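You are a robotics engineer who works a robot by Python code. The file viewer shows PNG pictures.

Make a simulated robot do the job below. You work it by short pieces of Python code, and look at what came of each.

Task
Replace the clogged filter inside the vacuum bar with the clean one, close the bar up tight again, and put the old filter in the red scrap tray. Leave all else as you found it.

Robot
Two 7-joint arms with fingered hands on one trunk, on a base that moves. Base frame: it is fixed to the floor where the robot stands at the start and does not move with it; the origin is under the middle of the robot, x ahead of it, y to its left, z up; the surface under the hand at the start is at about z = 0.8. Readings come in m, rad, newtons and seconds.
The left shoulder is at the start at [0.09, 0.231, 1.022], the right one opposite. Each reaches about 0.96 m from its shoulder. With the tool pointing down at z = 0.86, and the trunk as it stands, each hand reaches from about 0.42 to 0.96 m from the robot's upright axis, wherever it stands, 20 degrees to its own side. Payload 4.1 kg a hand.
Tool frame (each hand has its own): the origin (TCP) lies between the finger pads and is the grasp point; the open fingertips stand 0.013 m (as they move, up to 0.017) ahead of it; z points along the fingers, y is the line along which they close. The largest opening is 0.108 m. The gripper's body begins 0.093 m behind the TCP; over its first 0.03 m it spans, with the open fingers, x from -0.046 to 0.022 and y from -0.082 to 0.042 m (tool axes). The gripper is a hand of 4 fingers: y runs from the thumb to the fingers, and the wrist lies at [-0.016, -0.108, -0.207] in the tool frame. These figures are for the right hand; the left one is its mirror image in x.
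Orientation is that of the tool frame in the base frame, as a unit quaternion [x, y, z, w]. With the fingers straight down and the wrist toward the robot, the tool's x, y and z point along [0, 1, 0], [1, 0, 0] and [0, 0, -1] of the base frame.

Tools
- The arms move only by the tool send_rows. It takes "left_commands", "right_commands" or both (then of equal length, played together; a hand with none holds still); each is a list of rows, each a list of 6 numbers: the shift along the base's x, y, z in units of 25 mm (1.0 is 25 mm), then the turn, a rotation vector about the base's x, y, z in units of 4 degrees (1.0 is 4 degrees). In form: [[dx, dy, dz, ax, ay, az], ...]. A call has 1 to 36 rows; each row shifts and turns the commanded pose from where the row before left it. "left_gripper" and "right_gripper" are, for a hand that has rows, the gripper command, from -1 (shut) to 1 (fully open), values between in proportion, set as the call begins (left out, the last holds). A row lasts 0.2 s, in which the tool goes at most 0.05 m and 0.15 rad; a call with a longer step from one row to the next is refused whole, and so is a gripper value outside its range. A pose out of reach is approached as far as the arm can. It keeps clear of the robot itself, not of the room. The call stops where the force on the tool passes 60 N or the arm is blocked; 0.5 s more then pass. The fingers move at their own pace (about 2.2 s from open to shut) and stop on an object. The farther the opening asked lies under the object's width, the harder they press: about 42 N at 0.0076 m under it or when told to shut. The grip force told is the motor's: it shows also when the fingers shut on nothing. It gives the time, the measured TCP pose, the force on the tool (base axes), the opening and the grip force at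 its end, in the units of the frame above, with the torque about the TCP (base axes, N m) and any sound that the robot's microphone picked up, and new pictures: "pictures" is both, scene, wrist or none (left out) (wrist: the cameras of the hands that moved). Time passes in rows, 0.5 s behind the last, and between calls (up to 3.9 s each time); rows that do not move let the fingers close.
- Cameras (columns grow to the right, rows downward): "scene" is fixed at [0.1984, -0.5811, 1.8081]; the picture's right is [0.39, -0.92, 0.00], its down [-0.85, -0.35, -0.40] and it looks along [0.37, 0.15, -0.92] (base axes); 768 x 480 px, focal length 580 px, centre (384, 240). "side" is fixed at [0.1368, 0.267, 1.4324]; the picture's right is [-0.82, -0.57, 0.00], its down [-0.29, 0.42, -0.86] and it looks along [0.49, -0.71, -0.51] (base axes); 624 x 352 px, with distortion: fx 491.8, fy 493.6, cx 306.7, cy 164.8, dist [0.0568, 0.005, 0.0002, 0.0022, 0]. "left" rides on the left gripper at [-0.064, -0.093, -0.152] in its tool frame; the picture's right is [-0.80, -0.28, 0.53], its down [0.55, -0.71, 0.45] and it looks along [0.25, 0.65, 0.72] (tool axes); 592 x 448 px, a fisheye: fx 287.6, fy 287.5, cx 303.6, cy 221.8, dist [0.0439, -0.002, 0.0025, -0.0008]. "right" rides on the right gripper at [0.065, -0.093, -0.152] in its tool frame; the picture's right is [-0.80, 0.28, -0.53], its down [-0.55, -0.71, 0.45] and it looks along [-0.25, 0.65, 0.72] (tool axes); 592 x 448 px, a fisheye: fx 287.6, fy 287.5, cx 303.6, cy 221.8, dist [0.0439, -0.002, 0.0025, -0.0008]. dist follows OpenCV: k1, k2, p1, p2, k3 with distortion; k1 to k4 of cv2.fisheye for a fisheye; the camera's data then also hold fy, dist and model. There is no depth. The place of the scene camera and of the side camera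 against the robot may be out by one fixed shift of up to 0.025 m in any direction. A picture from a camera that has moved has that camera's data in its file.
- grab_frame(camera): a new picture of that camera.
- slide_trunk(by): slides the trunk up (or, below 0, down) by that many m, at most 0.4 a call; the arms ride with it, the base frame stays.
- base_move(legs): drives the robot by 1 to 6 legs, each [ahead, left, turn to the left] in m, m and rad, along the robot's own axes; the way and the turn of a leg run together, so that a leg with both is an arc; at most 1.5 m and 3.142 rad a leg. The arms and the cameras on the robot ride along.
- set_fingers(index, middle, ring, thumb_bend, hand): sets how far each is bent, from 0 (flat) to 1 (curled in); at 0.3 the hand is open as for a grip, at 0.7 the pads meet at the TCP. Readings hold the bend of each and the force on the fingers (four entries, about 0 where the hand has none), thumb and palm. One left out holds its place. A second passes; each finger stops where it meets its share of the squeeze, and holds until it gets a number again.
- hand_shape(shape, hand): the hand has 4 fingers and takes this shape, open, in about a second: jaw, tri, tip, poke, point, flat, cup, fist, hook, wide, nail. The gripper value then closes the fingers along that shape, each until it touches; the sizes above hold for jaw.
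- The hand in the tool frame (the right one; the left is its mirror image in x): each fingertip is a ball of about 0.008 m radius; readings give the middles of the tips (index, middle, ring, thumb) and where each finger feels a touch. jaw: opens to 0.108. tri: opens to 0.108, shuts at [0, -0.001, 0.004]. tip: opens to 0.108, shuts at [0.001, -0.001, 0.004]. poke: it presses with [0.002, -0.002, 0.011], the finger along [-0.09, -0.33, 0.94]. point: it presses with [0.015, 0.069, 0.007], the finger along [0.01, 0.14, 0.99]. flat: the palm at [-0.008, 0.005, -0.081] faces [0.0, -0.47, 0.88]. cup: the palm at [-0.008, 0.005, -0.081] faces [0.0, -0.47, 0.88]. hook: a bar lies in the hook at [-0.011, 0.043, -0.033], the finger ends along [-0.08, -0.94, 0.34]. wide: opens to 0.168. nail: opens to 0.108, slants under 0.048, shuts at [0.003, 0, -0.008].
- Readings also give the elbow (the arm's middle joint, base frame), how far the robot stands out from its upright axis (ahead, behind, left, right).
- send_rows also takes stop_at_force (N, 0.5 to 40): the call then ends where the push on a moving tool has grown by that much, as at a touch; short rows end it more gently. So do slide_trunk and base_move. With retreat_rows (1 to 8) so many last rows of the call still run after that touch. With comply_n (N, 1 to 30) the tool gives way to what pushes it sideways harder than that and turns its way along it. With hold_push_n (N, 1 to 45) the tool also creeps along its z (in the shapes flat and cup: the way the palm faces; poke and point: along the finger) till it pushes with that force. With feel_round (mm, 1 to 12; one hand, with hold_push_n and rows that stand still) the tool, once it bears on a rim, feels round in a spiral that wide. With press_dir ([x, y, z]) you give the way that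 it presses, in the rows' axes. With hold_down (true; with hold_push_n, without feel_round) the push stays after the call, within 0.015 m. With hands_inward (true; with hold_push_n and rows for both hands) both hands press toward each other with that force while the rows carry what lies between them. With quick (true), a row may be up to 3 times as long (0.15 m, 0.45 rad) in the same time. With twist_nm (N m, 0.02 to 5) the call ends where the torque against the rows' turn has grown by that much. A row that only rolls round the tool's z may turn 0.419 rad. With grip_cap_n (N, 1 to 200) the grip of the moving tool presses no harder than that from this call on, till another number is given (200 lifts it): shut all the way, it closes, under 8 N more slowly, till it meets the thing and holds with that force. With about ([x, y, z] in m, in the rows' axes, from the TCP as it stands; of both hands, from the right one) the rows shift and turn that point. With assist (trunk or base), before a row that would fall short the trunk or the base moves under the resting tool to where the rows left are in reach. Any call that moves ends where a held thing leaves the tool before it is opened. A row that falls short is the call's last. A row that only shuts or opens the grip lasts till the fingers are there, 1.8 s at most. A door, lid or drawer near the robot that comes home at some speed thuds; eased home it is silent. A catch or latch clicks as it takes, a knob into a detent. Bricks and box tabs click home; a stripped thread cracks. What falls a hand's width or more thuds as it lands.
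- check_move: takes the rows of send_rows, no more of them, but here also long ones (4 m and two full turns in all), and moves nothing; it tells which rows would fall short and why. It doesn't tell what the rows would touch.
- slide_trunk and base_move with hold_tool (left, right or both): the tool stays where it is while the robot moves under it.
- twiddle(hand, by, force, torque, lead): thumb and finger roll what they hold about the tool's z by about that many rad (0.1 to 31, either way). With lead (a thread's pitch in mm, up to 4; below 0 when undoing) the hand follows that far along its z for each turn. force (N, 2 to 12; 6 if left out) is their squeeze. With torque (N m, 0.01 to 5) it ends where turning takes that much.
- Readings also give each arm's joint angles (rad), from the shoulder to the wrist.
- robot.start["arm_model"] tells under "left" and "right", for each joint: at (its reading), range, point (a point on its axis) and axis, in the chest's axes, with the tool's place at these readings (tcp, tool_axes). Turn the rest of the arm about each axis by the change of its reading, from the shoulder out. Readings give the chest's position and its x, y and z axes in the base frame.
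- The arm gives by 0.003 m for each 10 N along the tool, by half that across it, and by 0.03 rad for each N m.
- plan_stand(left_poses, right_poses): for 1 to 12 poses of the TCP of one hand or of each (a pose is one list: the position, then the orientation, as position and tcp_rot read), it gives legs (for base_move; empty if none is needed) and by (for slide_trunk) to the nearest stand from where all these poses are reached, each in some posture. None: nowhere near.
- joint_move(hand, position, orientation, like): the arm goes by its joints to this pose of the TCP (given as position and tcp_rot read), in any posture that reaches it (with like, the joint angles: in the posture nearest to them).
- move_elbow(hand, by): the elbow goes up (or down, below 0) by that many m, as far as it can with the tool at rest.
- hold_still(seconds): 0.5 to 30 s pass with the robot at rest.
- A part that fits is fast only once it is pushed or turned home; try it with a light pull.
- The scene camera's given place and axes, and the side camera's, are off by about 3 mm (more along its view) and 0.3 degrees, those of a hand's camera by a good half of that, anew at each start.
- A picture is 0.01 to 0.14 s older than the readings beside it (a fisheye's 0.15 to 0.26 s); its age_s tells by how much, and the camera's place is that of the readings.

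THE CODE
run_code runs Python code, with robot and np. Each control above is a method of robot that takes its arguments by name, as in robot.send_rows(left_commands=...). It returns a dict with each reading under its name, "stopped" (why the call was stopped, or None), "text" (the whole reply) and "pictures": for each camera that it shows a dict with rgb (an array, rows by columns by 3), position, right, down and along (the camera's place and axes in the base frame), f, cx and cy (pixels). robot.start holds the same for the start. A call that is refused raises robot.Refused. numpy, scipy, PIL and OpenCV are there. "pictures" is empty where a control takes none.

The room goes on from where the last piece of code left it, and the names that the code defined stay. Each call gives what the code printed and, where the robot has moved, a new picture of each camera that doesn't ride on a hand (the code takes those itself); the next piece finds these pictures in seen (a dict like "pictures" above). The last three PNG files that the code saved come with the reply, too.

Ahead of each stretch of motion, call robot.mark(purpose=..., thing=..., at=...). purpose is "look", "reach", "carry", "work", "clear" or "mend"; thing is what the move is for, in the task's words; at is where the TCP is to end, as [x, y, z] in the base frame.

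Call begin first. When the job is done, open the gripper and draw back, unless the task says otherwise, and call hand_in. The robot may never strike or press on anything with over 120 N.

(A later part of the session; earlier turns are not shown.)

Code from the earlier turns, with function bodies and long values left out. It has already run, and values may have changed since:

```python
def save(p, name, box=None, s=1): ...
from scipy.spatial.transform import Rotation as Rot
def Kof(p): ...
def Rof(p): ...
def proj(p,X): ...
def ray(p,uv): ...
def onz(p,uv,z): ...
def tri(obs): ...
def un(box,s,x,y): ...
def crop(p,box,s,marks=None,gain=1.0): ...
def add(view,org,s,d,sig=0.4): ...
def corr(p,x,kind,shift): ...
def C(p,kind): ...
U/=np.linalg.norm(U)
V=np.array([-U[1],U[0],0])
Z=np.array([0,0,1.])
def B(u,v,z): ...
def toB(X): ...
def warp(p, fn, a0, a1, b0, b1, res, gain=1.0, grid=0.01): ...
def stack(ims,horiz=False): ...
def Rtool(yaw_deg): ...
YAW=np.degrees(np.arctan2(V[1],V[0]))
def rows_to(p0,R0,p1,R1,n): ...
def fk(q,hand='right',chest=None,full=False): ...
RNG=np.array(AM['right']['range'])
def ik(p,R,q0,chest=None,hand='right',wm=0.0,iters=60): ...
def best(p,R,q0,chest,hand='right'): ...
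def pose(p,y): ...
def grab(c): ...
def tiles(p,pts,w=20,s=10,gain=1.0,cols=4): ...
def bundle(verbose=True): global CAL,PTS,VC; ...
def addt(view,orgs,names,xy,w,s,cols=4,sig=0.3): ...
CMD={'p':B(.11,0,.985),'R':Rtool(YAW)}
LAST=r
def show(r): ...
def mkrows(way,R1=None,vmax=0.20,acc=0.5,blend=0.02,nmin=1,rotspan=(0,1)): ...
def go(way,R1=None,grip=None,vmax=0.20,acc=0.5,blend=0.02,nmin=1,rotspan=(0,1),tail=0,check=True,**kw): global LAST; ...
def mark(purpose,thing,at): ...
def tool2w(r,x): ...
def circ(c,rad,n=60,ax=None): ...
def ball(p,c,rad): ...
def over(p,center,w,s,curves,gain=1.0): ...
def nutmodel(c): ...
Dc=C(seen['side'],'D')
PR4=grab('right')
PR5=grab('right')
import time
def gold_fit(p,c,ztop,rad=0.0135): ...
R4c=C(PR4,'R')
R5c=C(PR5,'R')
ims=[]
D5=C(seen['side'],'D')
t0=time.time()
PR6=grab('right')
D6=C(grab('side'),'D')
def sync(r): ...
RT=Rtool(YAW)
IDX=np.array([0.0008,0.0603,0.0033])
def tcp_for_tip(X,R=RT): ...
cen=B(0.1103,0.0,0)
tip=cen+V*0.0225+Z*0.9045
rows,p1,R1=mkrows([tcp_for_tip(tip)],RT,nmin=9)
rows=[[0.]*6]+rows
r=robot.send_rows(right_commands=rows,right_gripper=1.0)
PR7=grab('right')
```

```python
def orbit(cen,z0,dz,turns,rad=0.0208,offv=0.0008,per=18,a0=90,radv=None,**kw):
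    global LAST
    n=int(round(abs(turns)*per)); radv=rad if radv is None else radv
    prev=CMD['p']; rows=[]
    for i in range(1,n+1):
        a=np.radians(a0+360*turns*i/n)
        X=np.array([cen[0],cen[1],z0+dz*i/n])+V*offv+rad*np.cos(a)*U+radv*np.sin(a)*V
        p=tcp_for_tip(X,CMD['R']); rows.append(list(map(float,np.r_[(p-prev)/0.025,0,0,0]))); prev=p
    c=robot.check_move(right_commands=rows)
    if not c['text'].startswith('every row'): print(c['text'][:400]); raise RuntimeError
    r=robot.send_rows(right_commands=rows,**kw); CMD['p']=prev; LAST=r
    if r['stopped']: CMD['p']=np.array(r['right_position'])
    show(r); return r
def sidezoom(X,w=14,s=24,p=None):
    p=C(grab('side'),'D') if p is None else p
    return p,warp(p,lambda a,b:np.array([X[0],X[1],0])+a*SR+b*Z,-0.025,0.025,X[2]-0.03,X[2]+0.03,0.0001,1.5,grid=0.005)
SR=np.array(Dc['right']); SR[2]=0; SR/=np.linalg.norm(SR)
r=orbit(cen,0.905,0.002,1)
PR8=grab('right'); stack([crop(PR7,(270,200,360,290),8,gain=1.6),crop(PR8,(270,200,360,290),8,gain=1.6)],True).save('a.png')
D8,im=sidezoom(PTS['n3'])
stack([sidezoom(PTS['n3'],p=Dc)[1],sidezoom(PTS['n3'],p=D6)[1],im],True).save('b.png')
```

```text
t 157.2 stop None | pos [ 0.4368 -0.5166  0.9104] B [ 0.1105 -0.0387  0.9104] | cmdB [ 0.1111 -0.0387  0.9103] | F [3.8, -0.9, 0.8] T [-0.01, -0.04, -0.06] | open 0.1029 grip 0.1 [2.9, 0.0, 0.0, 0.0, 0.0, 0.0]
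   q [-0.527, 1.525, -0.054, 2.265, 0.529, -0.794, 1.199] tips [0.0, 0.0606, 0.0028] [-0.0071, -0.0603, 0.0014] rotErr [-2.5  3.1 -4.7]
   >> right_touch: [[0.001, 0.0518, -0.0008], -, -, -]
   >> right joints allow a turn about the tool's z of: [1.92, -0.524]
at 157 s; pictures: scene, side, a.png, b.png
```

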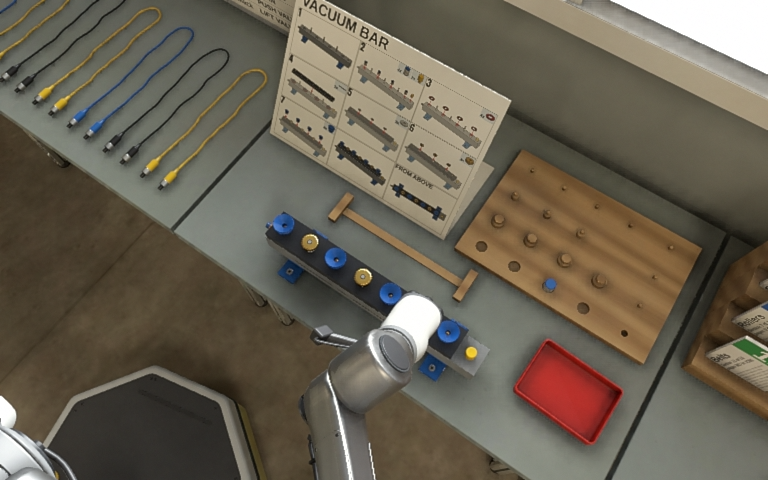

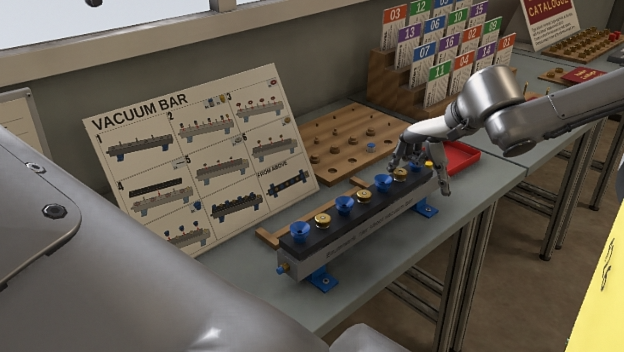

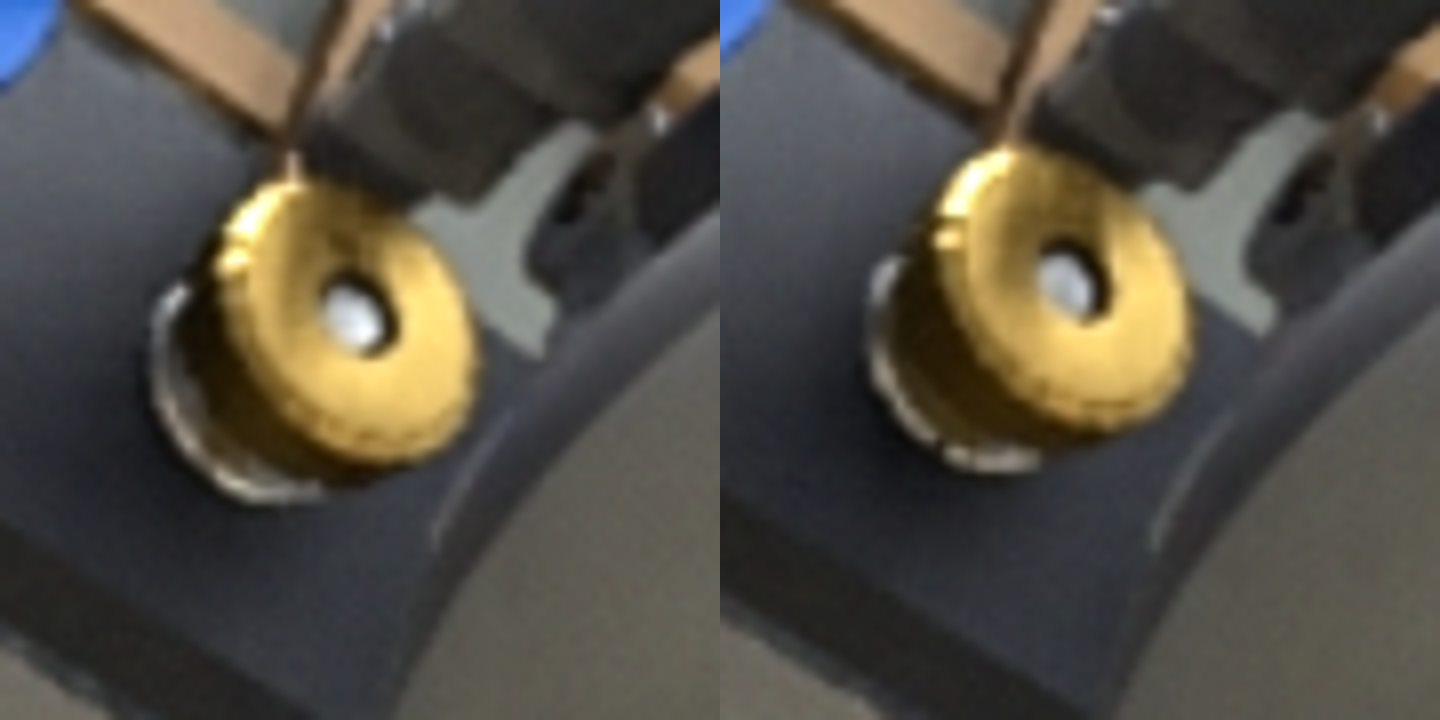

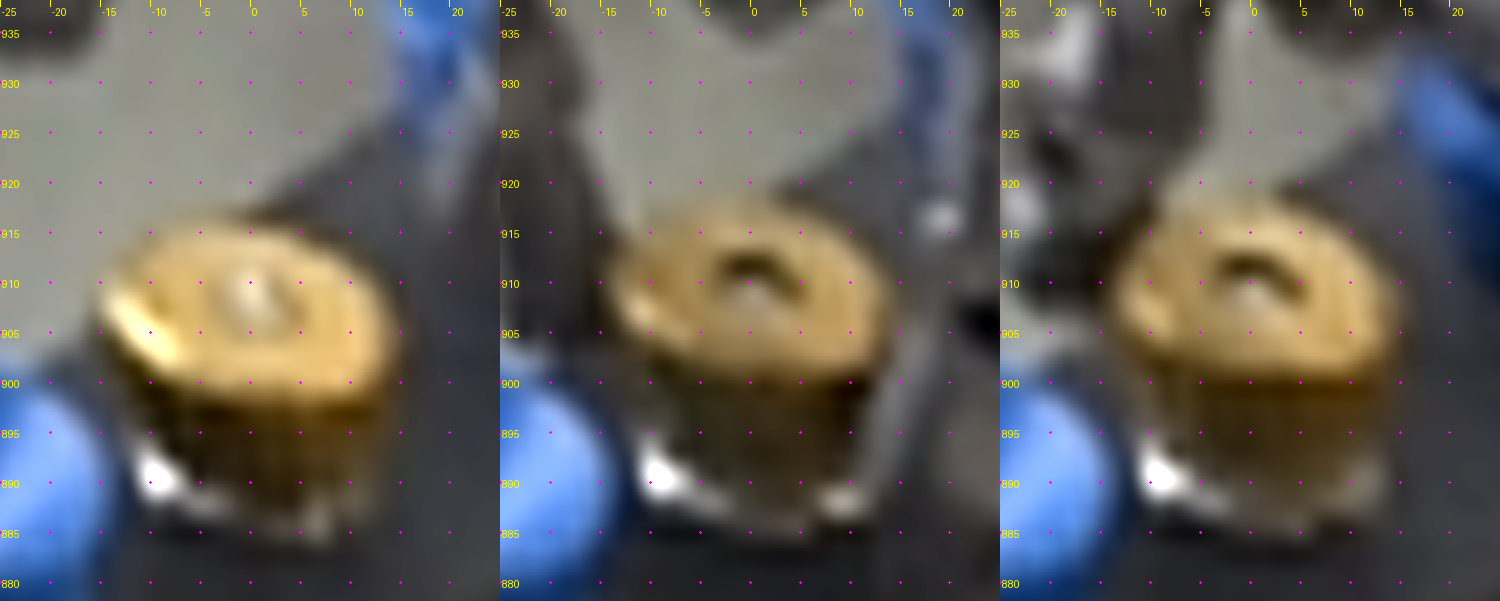

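```python
pics=[]
for k in range(4):
    r=orbit(cen,0.9065+0.0003*k,0.0003,0.25,rad=0.0193,per=20,a0=90+90*k)
    F=np.array(r['right_force']); print('   F_uvz',F@U,F@V,F[2])
    pics.append(grab('right'))
stack([crop(p,(230,150,380,300),3,gain=1.6) for p in pics],True).save('a.png')
D9,im=sidezoom(PTS['n3'])
stack([sidezoom(PTS['n3'],p=D8)[1],im],True).save('b.png')
```

```text
t 158.7 stop None | pos [ 0.4191 -0.4919  0.91  ] B [ 0.0899 -0.061   0.91  ] | cmdB [ 0.0918 -0.0595  0.9101] | F [-0.7, 0.5, 0.2] T [-0.02, 0.01, 0.02] | open 0.1035 grip 0.1 [0.1, 0.0, 0.0, 0.1, 0.0, 0.1]
   q [-0.555, 1.491, -0.047, 2.344, 0.466, -0.859, 1.232] tips [0.0, 0.0606, 0.0028] [-0.0071, -0.0603, 0.0014] rotErr [ 1.6  1.3 -1.9]
   >> right joints allow a turn about the tool's z of: [1.745, -1.745]
   F_uvz -0.34820860530152564 -0.7866071237879594 0.2
t 160.3 stop None | pos [ 0.3973 -0.5093  0.9114] B [ 0.1113 -0.0789  0.9114] | cmdB [ 0.1111 -0.0788  0.9104] | F [-0.2, -0.5, 0.6] T [-0.02, -0.02, 0.03] | open 0.1028 grip 0.2 [0.0, 0.1, 0.0, 0.1, 0.0, 0.1]
   q [-0.721, 1.473, 0.08, 2.344, 0.457, -0.799, 1.201] tips [-0.0008, 0.0577, 0.0045] [-0.0071, -0.0603, 0.0014] rotErr [ 1.6  1.3 -1.9]
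   >> right joints allow a turn about the tool's z of: [1.745, -0.524]
   F_uvz 0.5301029084969588 -0.09482039022839327 0.6
t 161.8 stop None | pos [ 0.4111 -0.5323  0.9097] B [ 0.131  -0.0607  0.9097] | cmdB [ 0.1304 -0.0595  0.9107] | F [-1.6, -1.2, -0.1] T [-0.01, 0.01, -0.08] | open 0.1028 grip 0.1 [1.8, 0.0, 0.1, 0.0, 0.1, 0.1]
   q [-0.707, 1.504, 0.089, 2.269, 0.524, -0.74, 1.164] tips [0.0004, 0.0597, 0.0036] [-0.0071, -0.0603, 0.0014] rotErr [ 0.6  5.6 -6.2]
   >> right_touch: [[0.0063, 0.0603, 0.0013], -, -, -]
   >> right joints allow a turn about the tool's z of: [1.92, -0.524]
   F_uvz 1.4986043354803515 -1.3244565095462717 -0.1
t 163.2 stop None | pos [ 0.4361 -0.5174  0.9116] B [ 0.1114 -0.0392  0.9116] | cmdB [ 0.1111 -0.0402  0.911 ] | F [0.9, -2.1, 0.0] T [0.0, -0.04, -0.05] | open 0.1046 grip 0.0 [2.2, 0.0, 0.0, 0.0, 0.0, 0.1]
   q [-0.538, 1.525, -0.047, 2.271, 0.522, -0.796, 1.204] tips [-0.0011, 0.0612, 0.0032] [-0.0071, -0.0603, 0.0014] rotErr [-2.5  3.1 -6.2]
   >> right_touch: [[0.0, 0.0556, -0.0005], -, -, -]
   >> right joints allow a turn about the tool's z of: [1.92, -1.396]
   F_uvz 1.8747698961760566 1.305847554805697 0.0
at 163 s; pictures: scene, side, a.png, b.png
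```

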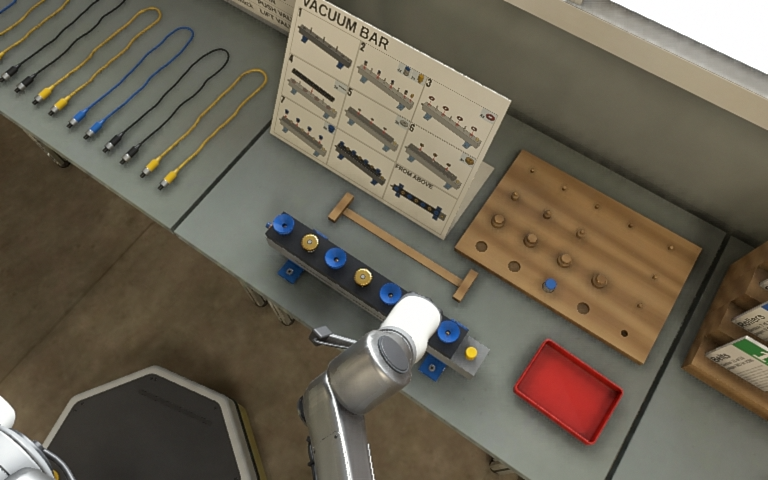

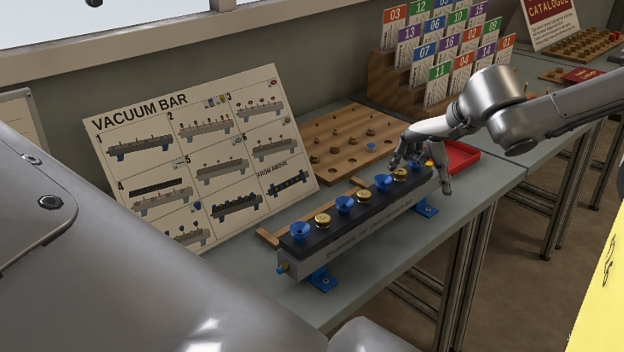

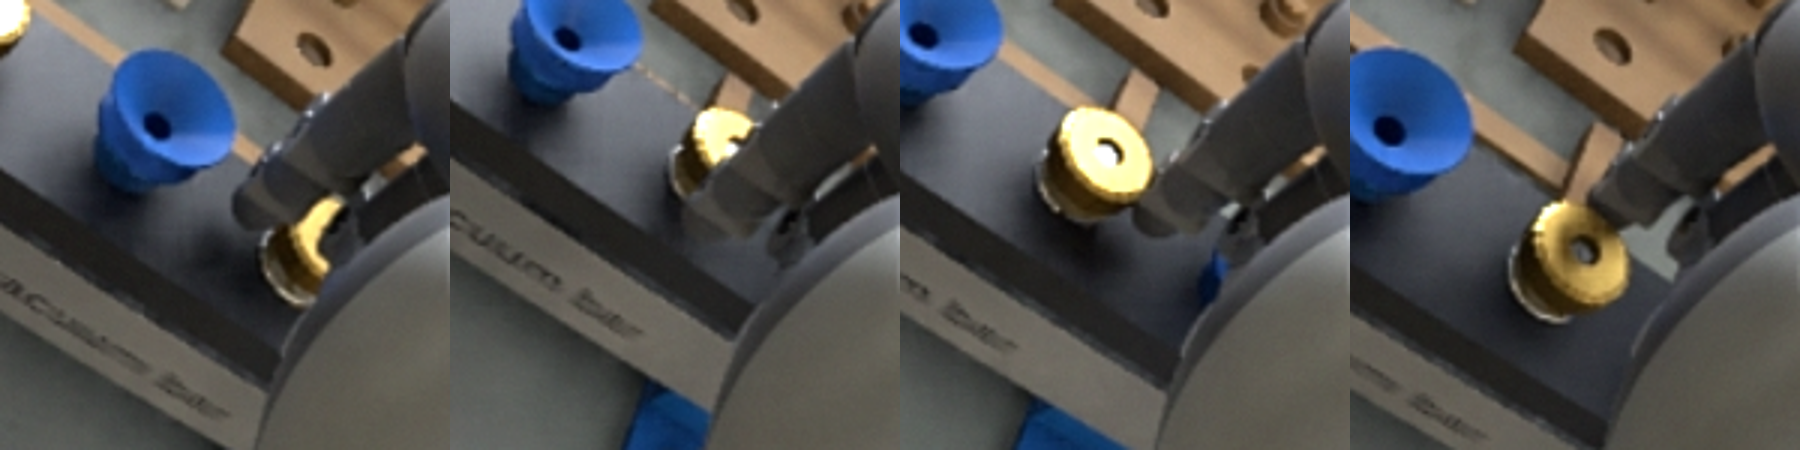

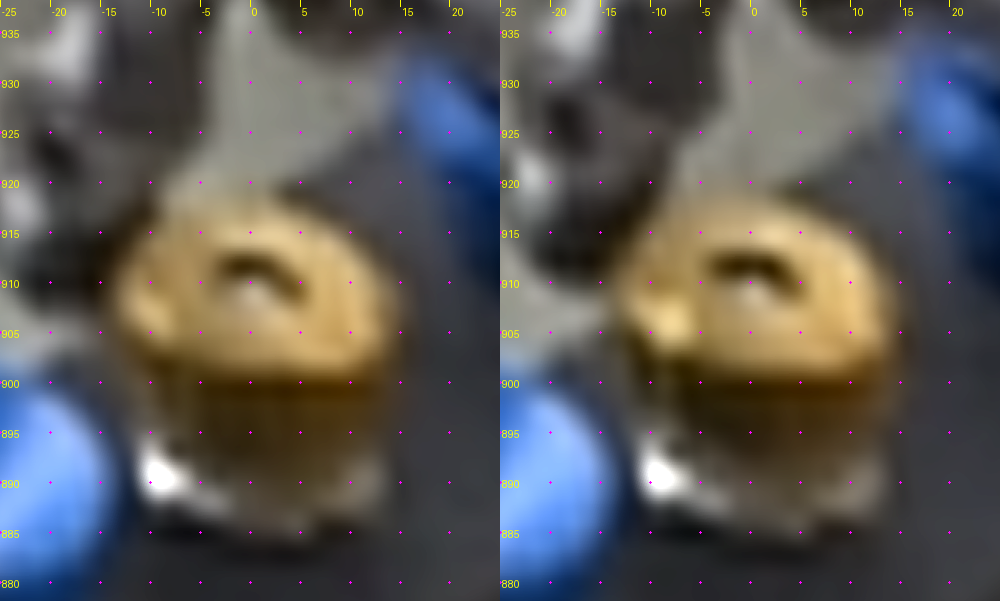

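```python
def roll_rows(deg,maxstep=0.36):
    # ccw from above positive; eased
    a=np.radians(deg); n=max(2,int(np.ceil(abs(a)*1.35/maxstep))); t=np.linspace(0,1,n+1); s=0.3*t+0.7*t*t*(3-2*t)
    return [[0.,0.,0.,0.,0.,float(a*d/np.radians(4))] for d in np.diff(s)]
pc=cen+0.0008*V+Z*0.9098
for a0,a1 in [(-45,45),(-45,35),(-45,25),(-50,20)]:
    rows=rows_to(CMD['p'],CMD['R'],pc,Rtool(YAW+a0),8)+roll_rows(a1-a0)+roll_rows(a0-a1)
    print(a0,a1,robot.check_move(right_commands=rows)['text'][:330].split('\n')[0])
ch=np.array(LAST['chest position'])
for nm,u in [('n3',.11),('n2',0),('n1',-.11)]:
    out=[]
    for a in [-45,-20,0,20,45]:
        q,e,mg=best(B(u,0,.91),Rtool(YAW+a),np.array(LAST['right_joint angles']),ch); j=np.argmin(np.minimum(q-RNG[:,0],RNG[:,1]-q))+1
        out.append(f"{a}:{mg:.2f}({j}) {q.round(1)}")
    print(nm,*out,sep='\n   ')
```

```text
-45 45 every row is in reach
-45 35 every row is in reach
-45 25 every row is in reach
-50 20 every row is in reach
n3
   -45:0.30(6) [-0.   1.1 -0.2  2.2  0.4 -1.7  1.5]
   -20:0.29(4) [-0.2  1.3 -0.2  2.2  0.5 -1.3  1.3]
   0:0.35(4) [ 0.   1.8 -0.7  2.2  0.4 -0.6  1.5]
   20:0.50(3) [ 1.2  1.8 -2.1  2.   0.1 -0.1  1.6]
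   45:0.51(4) [-0.2  1.4  0.   2.   1.5 -0.8 -0.3]
n2
   -45:0.19(4) [ 0.4  1.2 -0.7  2.3  0.5 -1.8  2. ]
   -20:0.22(6) [ 0.1  0.6 -0.1  2.3  0.2 -1.8  0.9]
   0:0.19(4) [-0.   1.1 -0.3  2.3  0.5 -1.3  1. ]
   20:0.32(3) [ 1.4  1.7 -2.2  2.2  0.1 -0.4  1.7]
   45:0.33(4) [-0.   1.   0.   2.2  1.1 -1.3 -0.1]
n1
   -45:0.17(4) [ 0.9  1.1 -1.4  2.3  0.7 -1.8  2.4]
   -20:0.17(6) [ 0.4  0.9 -0.7  2.3  0.3 -1.8  1.5]
   0:0.21(4) [ 0.2  0.4 -0.2  2.3  0.1 -1.8  0.6]
   20:0.19(4) [ 0.1  0.5 -0.1  2.3  0.4 -1.7  0.3]
   45:0.23(4) [ 0.2  1.1 -0.4  2.3  0.9 -1.1  0.3]
at 163 s; pictures: scene, side
```

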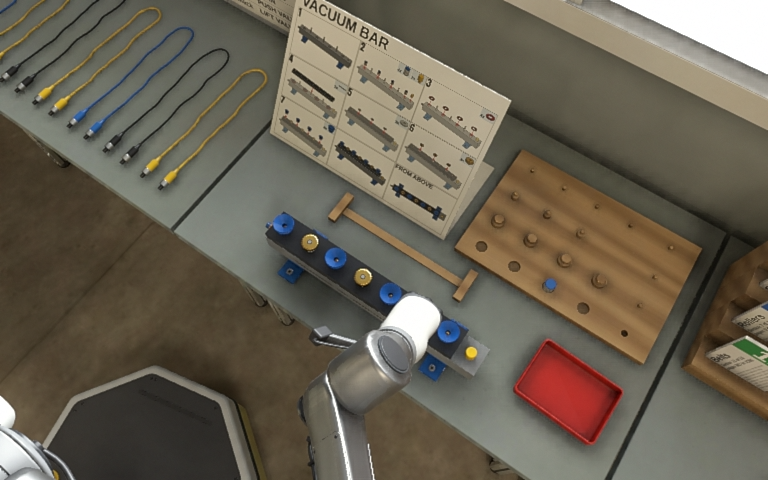

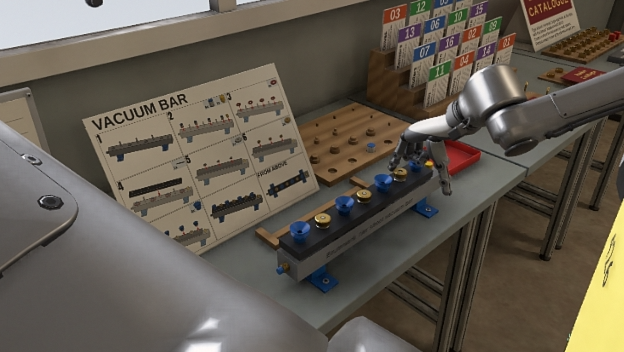

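```python
mark('work','right thumb nut',pc)
d=(pc-CMD['p']); fr=np.array([.26,.24,.2,.15,.1,.05,0,0]); rot=np.array([.02,.08,.14,.19,.2,.18,.13,.06])
R1=Rtool(YAW-45); w=(R1*CMD['R'].inv()).as_rotvec()
rot=np.array([.04,.10,.15,.18,.18,.17,.12,.06])
rows=[list(map(float,np.r_[d*a/0.025,w*b/np.radians(4)])) for a,b in zip(fr,rot)]
r=robot.send_rows(right_commands=rows,right_gripper=-0.22); CMD['p']=pc.copy(); CMD['R']=R1; show(r)
PRa=grab('right'); crop(PRa,(200,180,400,380),5,gain=1.6).save('a.png')
over(C(grab('side'),'D'),PTS['n3']+[0,0,.02],45,10,[],1.6)[0].save('b.png')
```

```text
t 165.2 stop None | pos [ 0.4762 -0.5241  0.9087] B [0.1099 0.0014 0.9087] | cmdB [0.1103 0.0008 0.9098] | F [-0.8, -0.7, -0.5] T [0.0, 0.01, 0.03] | open 0.0533 grip 0.1 [0.0, 0.0, 0.1, 0.0, 0.1, 0.0]
   q [-0.002, 1.278, -0.358, 2.232, 0.482, -1.59, 1.744] tips [0.0004, 0.0328, 0.0043] [-0.0025, -0.031, 0.0027] rotErr [3.3 3.1 4.7]
   >> right joints allow a turn about the tool's z of: [1.222, -1.222]
at 165 s; pictures: scene, side, a.png, b.png
```

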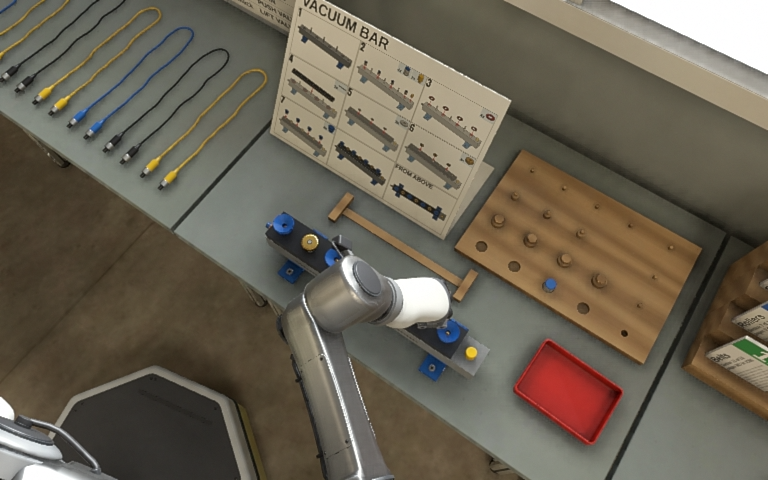

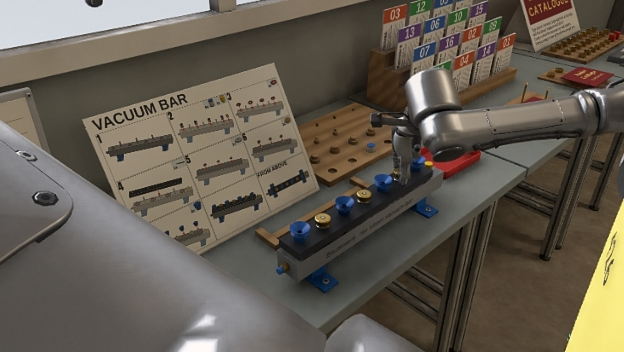

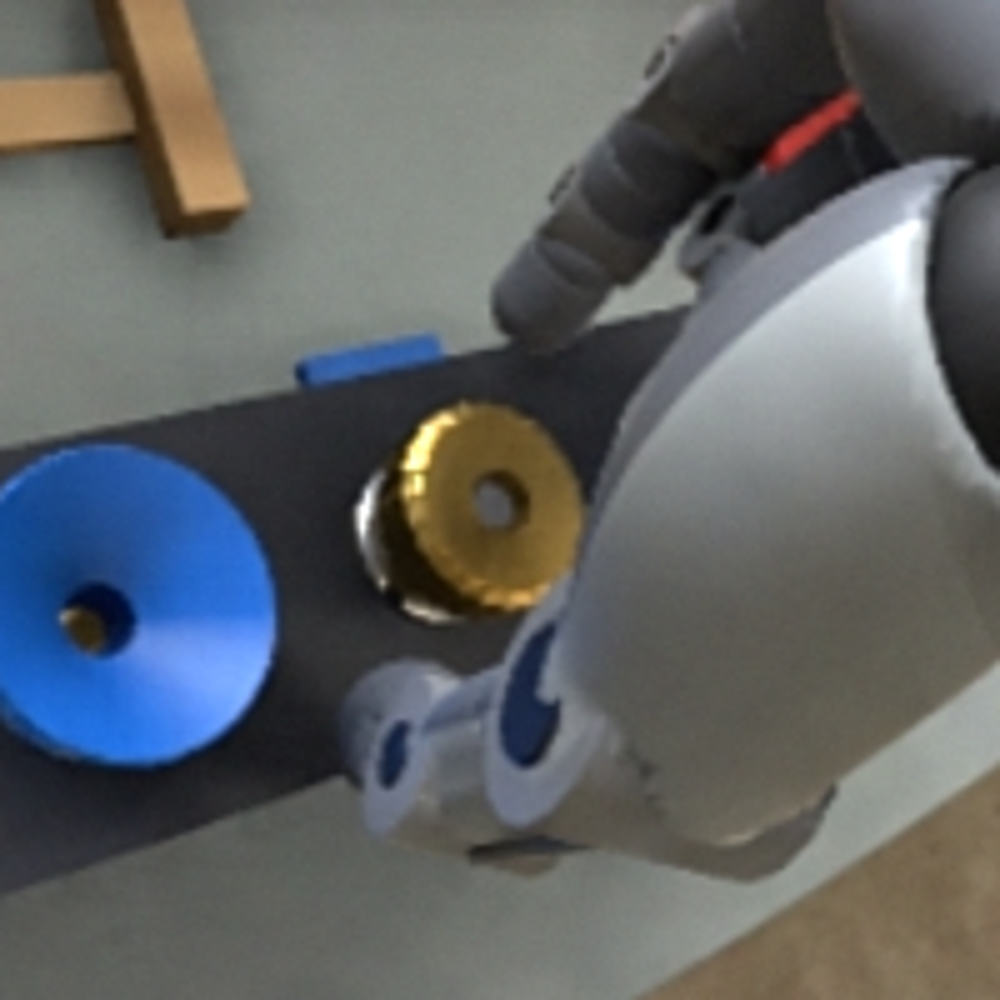

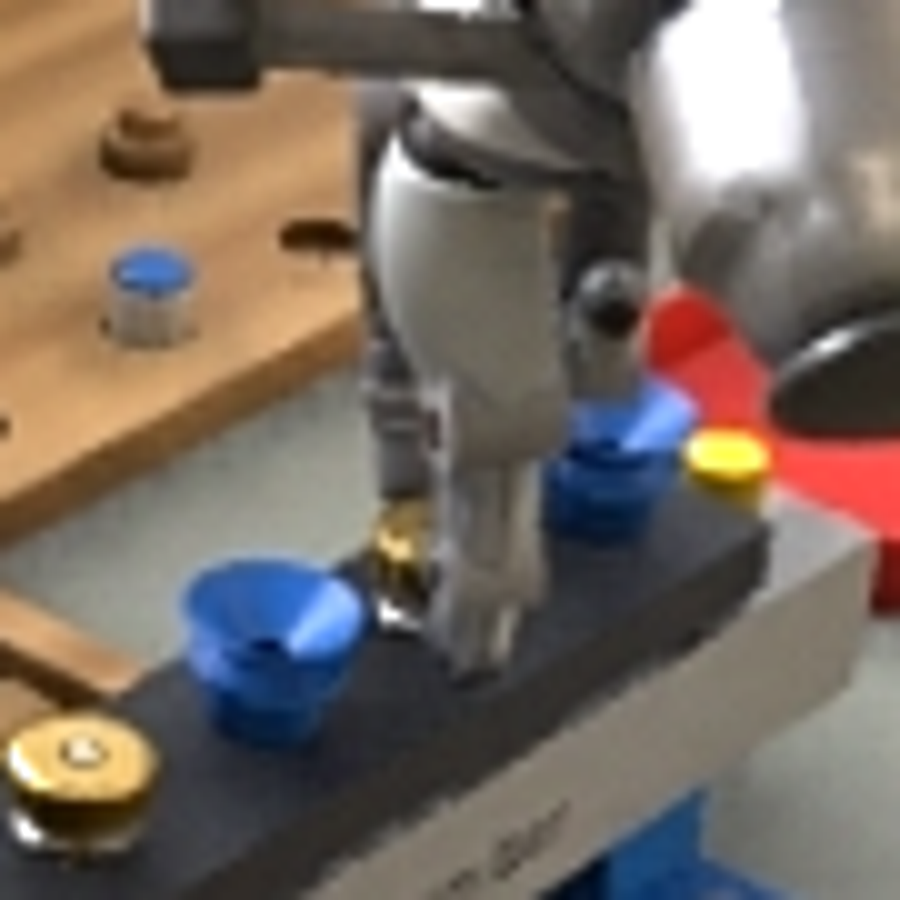

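```python
ZERO=[0.]*6
def brief(r,tag=''):
    F=np.array(r['right_force']); b=toB(r['right_position'])*1000
    ex=[l for l in r['text'].split('\n') if ('sound' in l.lower() or 'heard' in l.lower() or 'short' in l.lower() or 'stop' in l.lower())]
    e=(Rot.from_quat(r['right_tcp_rot'])*CMD['R'].inv()).as_rotvec()*1000
    print(f"{tag} t{r['t']:.1f} B({b[0]:.1f},{b[1]:.1f},{b[2]:.1f}) F({F@U:.1f},{F@V:.1f},{F[2]:.1f}) Tz{r['right_wrist_torque'][2]:.2f} open{r['right_opening']*1000:.1f} ff{r['right_finger forces'][0]},{r['right_finger forces'][4]} rot{e.round(0)}",r['stopped'] or '',*ex)
def send(rows,**kw):
    global LAST
    r=robot.send_rows(right_commands=rows,**kw); LAST=r
    for row in rows:
        CMD['p']=CMD['p']+np.array(row[:3])*0.025; CMD['R']=Rot.from_rotvec(np.array(row[3:])*np.radians(4))*CMD['R']
    if r['stopped']: sync(r)
    return r
r=send([ZERO],right_gripper=-1.0,grip_cap_n=8); show(r)
r=send(roll_rows(90)); show(r)
PRb=grab('right')
r=send([ZERO]+roll_rows(-90),right_gripper=-0.33); show(r)
PRc=grab('right')
stack([crop(p,(240,220,370,350),4,gain=1.6) for p in (PRa,PRb,PRc)],True).save('a.png')
```

```text
t 166.5 stop None | pos [ 0.4762 -0.5244  0.9091] B [0.1101 0.0015 0.9091] | cmdB [0.1103 0.0008 0.9098] | F [1.3, -1.8, -0.4] T [-0.02, 0.0, 0.04] | open 0.0281 grip 8.4 [7.0, 0.0, 0.0, 0.0, 4.7, 0.1]
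   q [-0.002, 1.279, -0.356, 2.234, 0.482, -1.59, 1.742] tips [0.0015, 0.0189, 0.0037] [-0.0012, -0.0194, 0.0019] rotErr [-0.6  1.9  4.7]
   >> right_mean force: [0.66, -1.25, 0.07]
   >> right_touch: [[-0.0005, 0.0145, 0.0045], -, -, [0.0002, -0.0132, 0.0021]]
   >> right joints allow a turn about the tool's z of: [1.222, -1.222]
t 168.4 stop None | pos [ 0.4733 -0.5263  0.9091] B [ 0.1126 -0.001   0.9091] | cmdB [0.1103 0.0008 0.9098] | F [-1.8, 1.9, 0.4] T [-0.01, -0.01, -0.02] | open 0.0279 grip 7.9 [6.1, 0.1, 0.0, 0.0, 6.1, 0.1]
   q [0.084, 1.778, -0.6, 2.019, 1.812, -0.384, -0.389] tips [-0.0002, 0.018, 0.0031] [-0.0013, -0.0206, 0.0023] rotErr [ 4.3 -4.6  0.8]
   >> right_touch: [[0.0, 0.0126, 0.0028], -, -, [-0.0011, -0.014, 0.0023]]
   >> right joints allow a turn about the tool's z of: [0.0, -3.142]
t 171.2 stop None | pos [ 0.4756 -0.5239  0.9114] B [0.1098 0.0008 0.9114] | cmdB [0.1103 0.0008 0.9098] | F [0.3, -0.1, 0.5] T [0.01, 0.01, 0.02] | open 0.0354 grip 0.1 [0.0, 0.0, 0.1, 0.1, 0.0, 0.1]
   q [-0.003, 1.3, -0.372, 2.241, 0.478, -1.574, 1.77] tips [0.0, 0.0254, 0.0052] [-0.0024, -0.0253, 0.0032] rotErr [-2.7 -5.   2.2]
   >> right joints allow a turn about the tool's z of: [1.222, -1.222]
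at 171 s; pictures: scene, side, a.png
```

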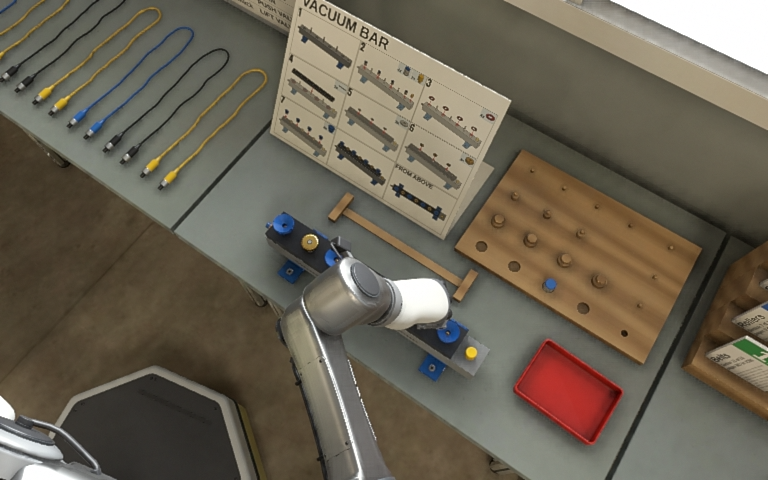

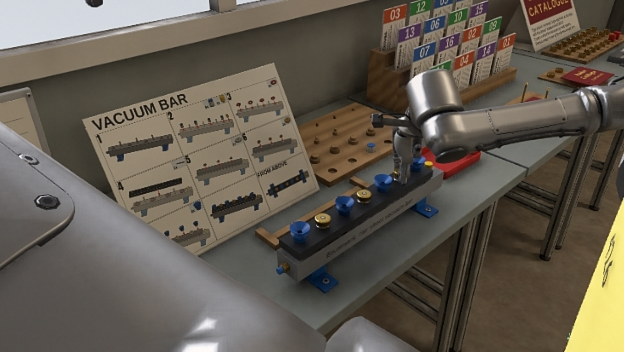

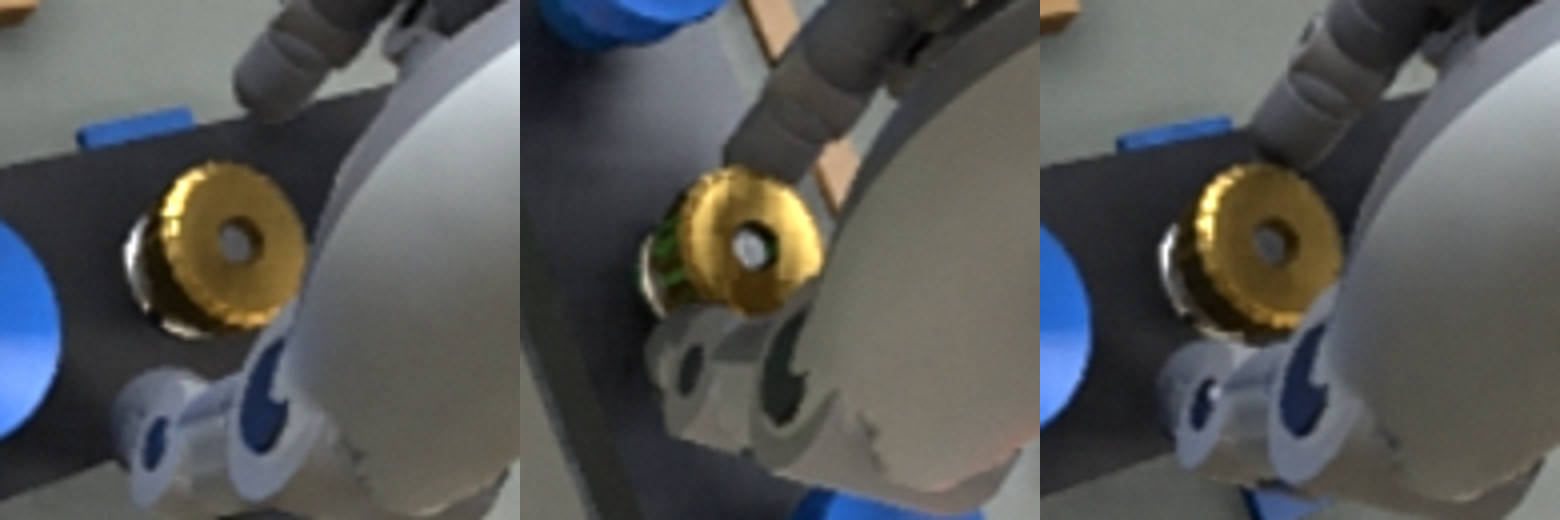

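```python
def yaw_now(): 
    y=CMD['R'].apply([0,1,0]); return np.degrees(np.arctan2(y[1],y[0]))-YAW
def roll_rows(deg,maxstep=0.37,shift=None):
    a=np.radians(deg); n=max(3,int(np.ceil(abs(a)*1.4/maxstep))); t=np.linspace(0,1,n+1); s=0.2*t+0.8*t*t*(3-2*t)
    rows=[[0.,0.,0.,0.,0.,float(a*d/np.radians(4))] for d in np.diff(s)]
    if shift is not None:
        if abs(rows[-1][5])*np.radians(4)>0.145: rows.append(list(ZERO))
        rows[-1][:3]=[float(x) for x in np.array(shift)/0.025]
    return rows
PITCH=0.00125
def strokes(n,a0,a1,cap=8,openv=-0.33,pics=None,back_last=True,verbose=True):
    # grip at the present yaw, turn to a1, let go, swing back to a0
    tot=0
    for i in range(n):
        d=a1-yaw_now(); tot+=d
        r=send([ZERO]+roll_rows(d),right_gripper=-1.0,grip_cap_n=cap)
        if verbose: brief(r,f'turn{i}')
        if pics is not None and i==n-1: pics['side']=C(grab('side'),'D'); pics['hand']=grab('right'); pics['r']=r
        if r['stopped'] or np.linalg.norm(r['right_force'])>12 or not 0.025<r['right_opening']<0.031: brief(r,'ABORT'); break
        if i==n-1 and not back_last: break
        r=send([ZERO]+roll_rows(a0-a1,shift=[0,0,PITCH*d/360]),right_gripper=openv)
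        if r['stopped'] or np.linalg.norm(r['right_force'])>6: brief(r,'ABORT back'); break
    return tot/360
def sidez(X,p,zc=0.915): return warp(p,lambda a,b:np.array([X[0],X[1],0])+a*SR+b*Z,-0.025,0.025,zc-0.035,zc+0.03,0.0001,1.5,grid=0.005)
CMD['p'][2]+=0.0
pp={}
tn=strokes(11,-50,50,pics=pp); print('turns',tn)
PRd=grab('right')
stack([crop(p,(240,220,370,350),4,gain=1.6) for p in (PRc,pp['hand'],PRd)],True).save('a.png')
stack([sidez(PTS['n3'],D9),sidez(PTS['n3'],pp['side'])],True).save('b.png')
```

```text
turn0 t174.2 B(109.9,1.1,911.5) F(-0.1,-2.4,-0.3) Tz-0.04 open21.2 ff7.2,8.6 rot[ 3. -8. -1.] 
ABORT t174.2 B(109.9,1.1,911.5) F(-0.1,-2.4,-0.3) Tz-0.04 open21.2 ff7.2,8.6 rot[ 3. -8. -1.] 
turns 0.2638888888888888
Traceback (most recent call last):
  File "code26", line 30, in <module>
    stack([crop(p,(240,220,370,350),4,gain=1.6) for p in (PRc,pp['hand'],PRd)],True).save('a.png')
                                                              ~~^^^^^^^^
KeyError: 'hand'
at 174 s; pictures: scene, side
```

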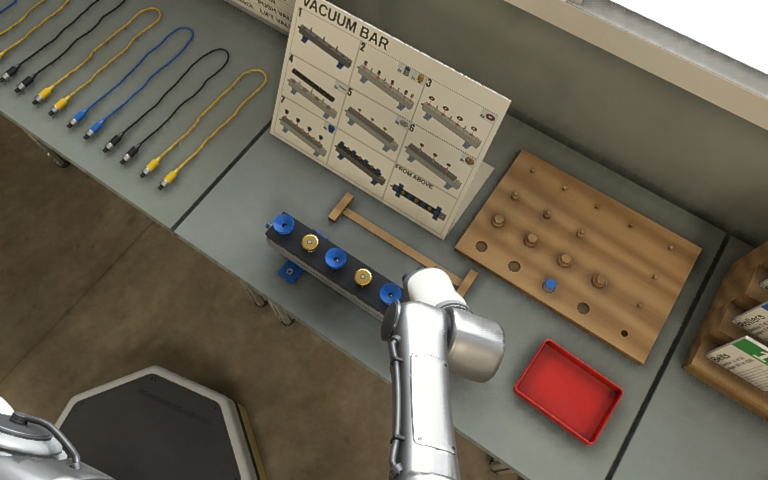

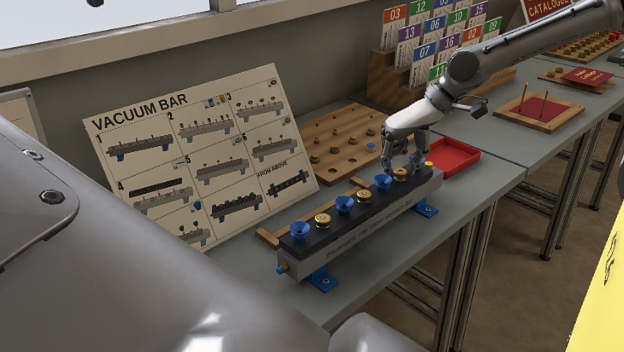

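```python
show(LAST)
stack([crop(p,(240,220,370,350),6,gain=1.6) for p in (PRb,PRd)],True).save('a.png')
Dd=C(grab('side'),'D')
stack([sidez(PTS['n3'],D9),sidez(PTS['n3'],Dd)],True).save('b.png')
```

```text
t 174.2 stop None | pos [ 0.4759 -0.5241  0.9115] B [0.1099 0.0011 0.9115] | cmdB [0.1103 0.0008 0.9098] | F [-2.3, 0.6, -0.3] T [0.0, 0.02, -0.04] | open 0.0212 grip 8.7 [7.2, 0.1, 0.1, 0.0, 8.6, 0.0]
   q [0.129, 1.765, -0.604, 1.979, 1.972, -0.454, -0.607] tips [0.0001, 0.0184, 0.0044] [-0.0002, -0.021, 0.0035] rotErr [ 2.8 -8.  -0.6]
   >> right_touch: [[0.0012, 0.0121, 0.0042], -, -, [-0.0011, -0.0146, 0.003]]
   >> right joints allow a turn about the tool's z of: [0.0, -2.967]
at 174 s; pictures: a.png, b.png
```

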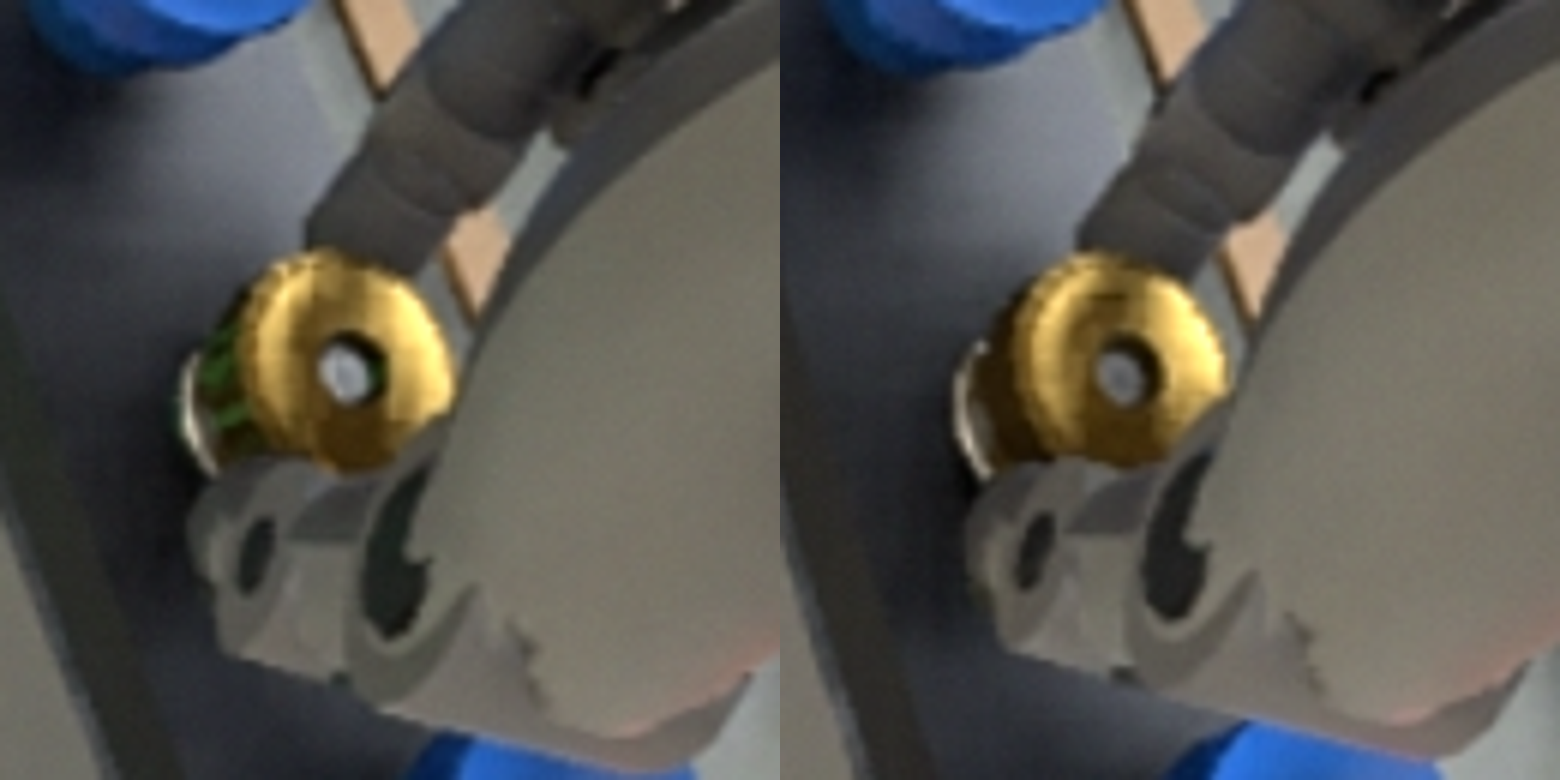

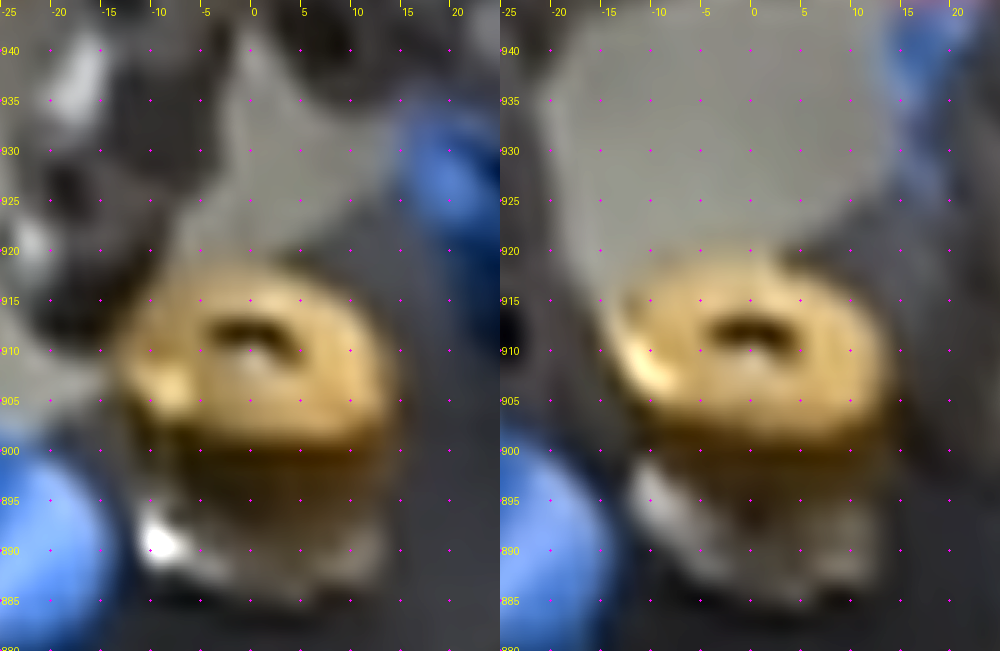

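```python
def tipd(r): t=r['right_fingertips']; return float(np.linalg.norm(np.array(t[0])-t[3]))
def back(a0,dz,openv=-0.33):
    r=send([ZERO]+roll_rows(a0-yaw_now(),shift=[0,0,dz]),right_gripper=openv)
    if r['stopped'] or np.linalg.norm(r['right_force'])>6: brief(r,'ABORT back'); raise RuntimeError
    return r
def turn(a1,cap=8,tag='turn',**kw):
    r=send([ZERO]+roll_rows(a1-yaw_now()),right_gripper=-1.0,grip_cap_n=cap,**kw)
    brief(r,tag+f' td{tipd(r)*1000:.1f}')
    if np.linalg.norm(r['right_force'])>12 or not 0.035<tipd(r)<0.043 or (r['stopped'] and 'twist_nm' not in kw): raise RuntimeError('check')
    return r
for i in range(11):
    back(-50,PITCH*100/360); turn(50,tag=f'turn{i}')
PRe=grab('right'); De=C(grab('side'),'D')
stack([crop(p,(240,220,370,350),6,gain=1.6) for p in (PRd,PRe)],True).save('a.png')
stack([sidez(PTS['n3'],Dd),sidez(PTS['n3'],De)],True).save('b.png')
```

```text
turn0 td37.2 t180.3 B(110.9,-0.6,910.4) F(0.9,-1.8,0.3) Tz-0.02 open22.9 ff6.2,8.3 rot[ 3. -4.  2.] 
turn1 td37.7 t186.8 B(110.0,0.5,910.2) F(0.4,-0.2,0.4) Tz-0.01 open21.5 ff6.8,8.5 rot[ 5. -4.  1.] 
turn2 td37.3 t193.8 B(111.4,-0.7,910.3) F(0.5,-4.3,-0.3) Tz-0.06 open24.2 ff5.1,8.0 rot[-3. -7. -1.] 
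turn3 td38.1 t200.9 B(109.9,1.9,910.5) F(-1.3,-2.9,-1.0) Tz-0.01 open24.1 ff6.7,7.9 rot[-4. -9. -1.] 
turn4 td38.5 t207.1 B(109.9,0.7,910.9) F(-1.2,-3.9,-0.9) Tz-0.02 open23.9 ff6.8,8.8 rot[-2. -4.  1.] 
turn5 td40.0 t213.9 B(110.1,-0.9,911.5) F(-0.6,-5.9,-0.3) Tz-0.02 open25.2 ff5.8,8.9 rot[-4. -0. -3.] 
turn6 td40.0 t220.4 B(109.1,0.1,911.4) F(-1.2,-5.1,0.1) Tz0.01 open23.2 ff7.3,8.1 rot[ 1. -7. -1.] 
turn7 td38.4 t226.9 B(108.8,-1.3,911.6) F(-1.1,-5.6,-0.6) Tz0.00 open23.7 ff6.2,8.2 rot[-2. -8. -1.] 
turn8 td37.9 t234.0 B(110.2,0.9,911.1) F(0.3,-3.5,1.0) Tz0.00 open24.4 ff5.8,7.8 rot[  2. -10.   4.] 
turn9 td37.5 t240.2 B(110.6,1.7,913.0) F(0.5,-2.1,0.1) Tz-0.04 open20.9 ff6.9,8.3 rot[ 0. -4.  1.] 
turn10 td38.6 t246.2 B(110.1,0.7,913.2) F(-0.5,-1.5,0.8) Tz-0.01 open23.0 ff6.9,8.4 rot[-1. -6.  1.]
at 246 s; pictures: scene, side, a.png, b.png
```

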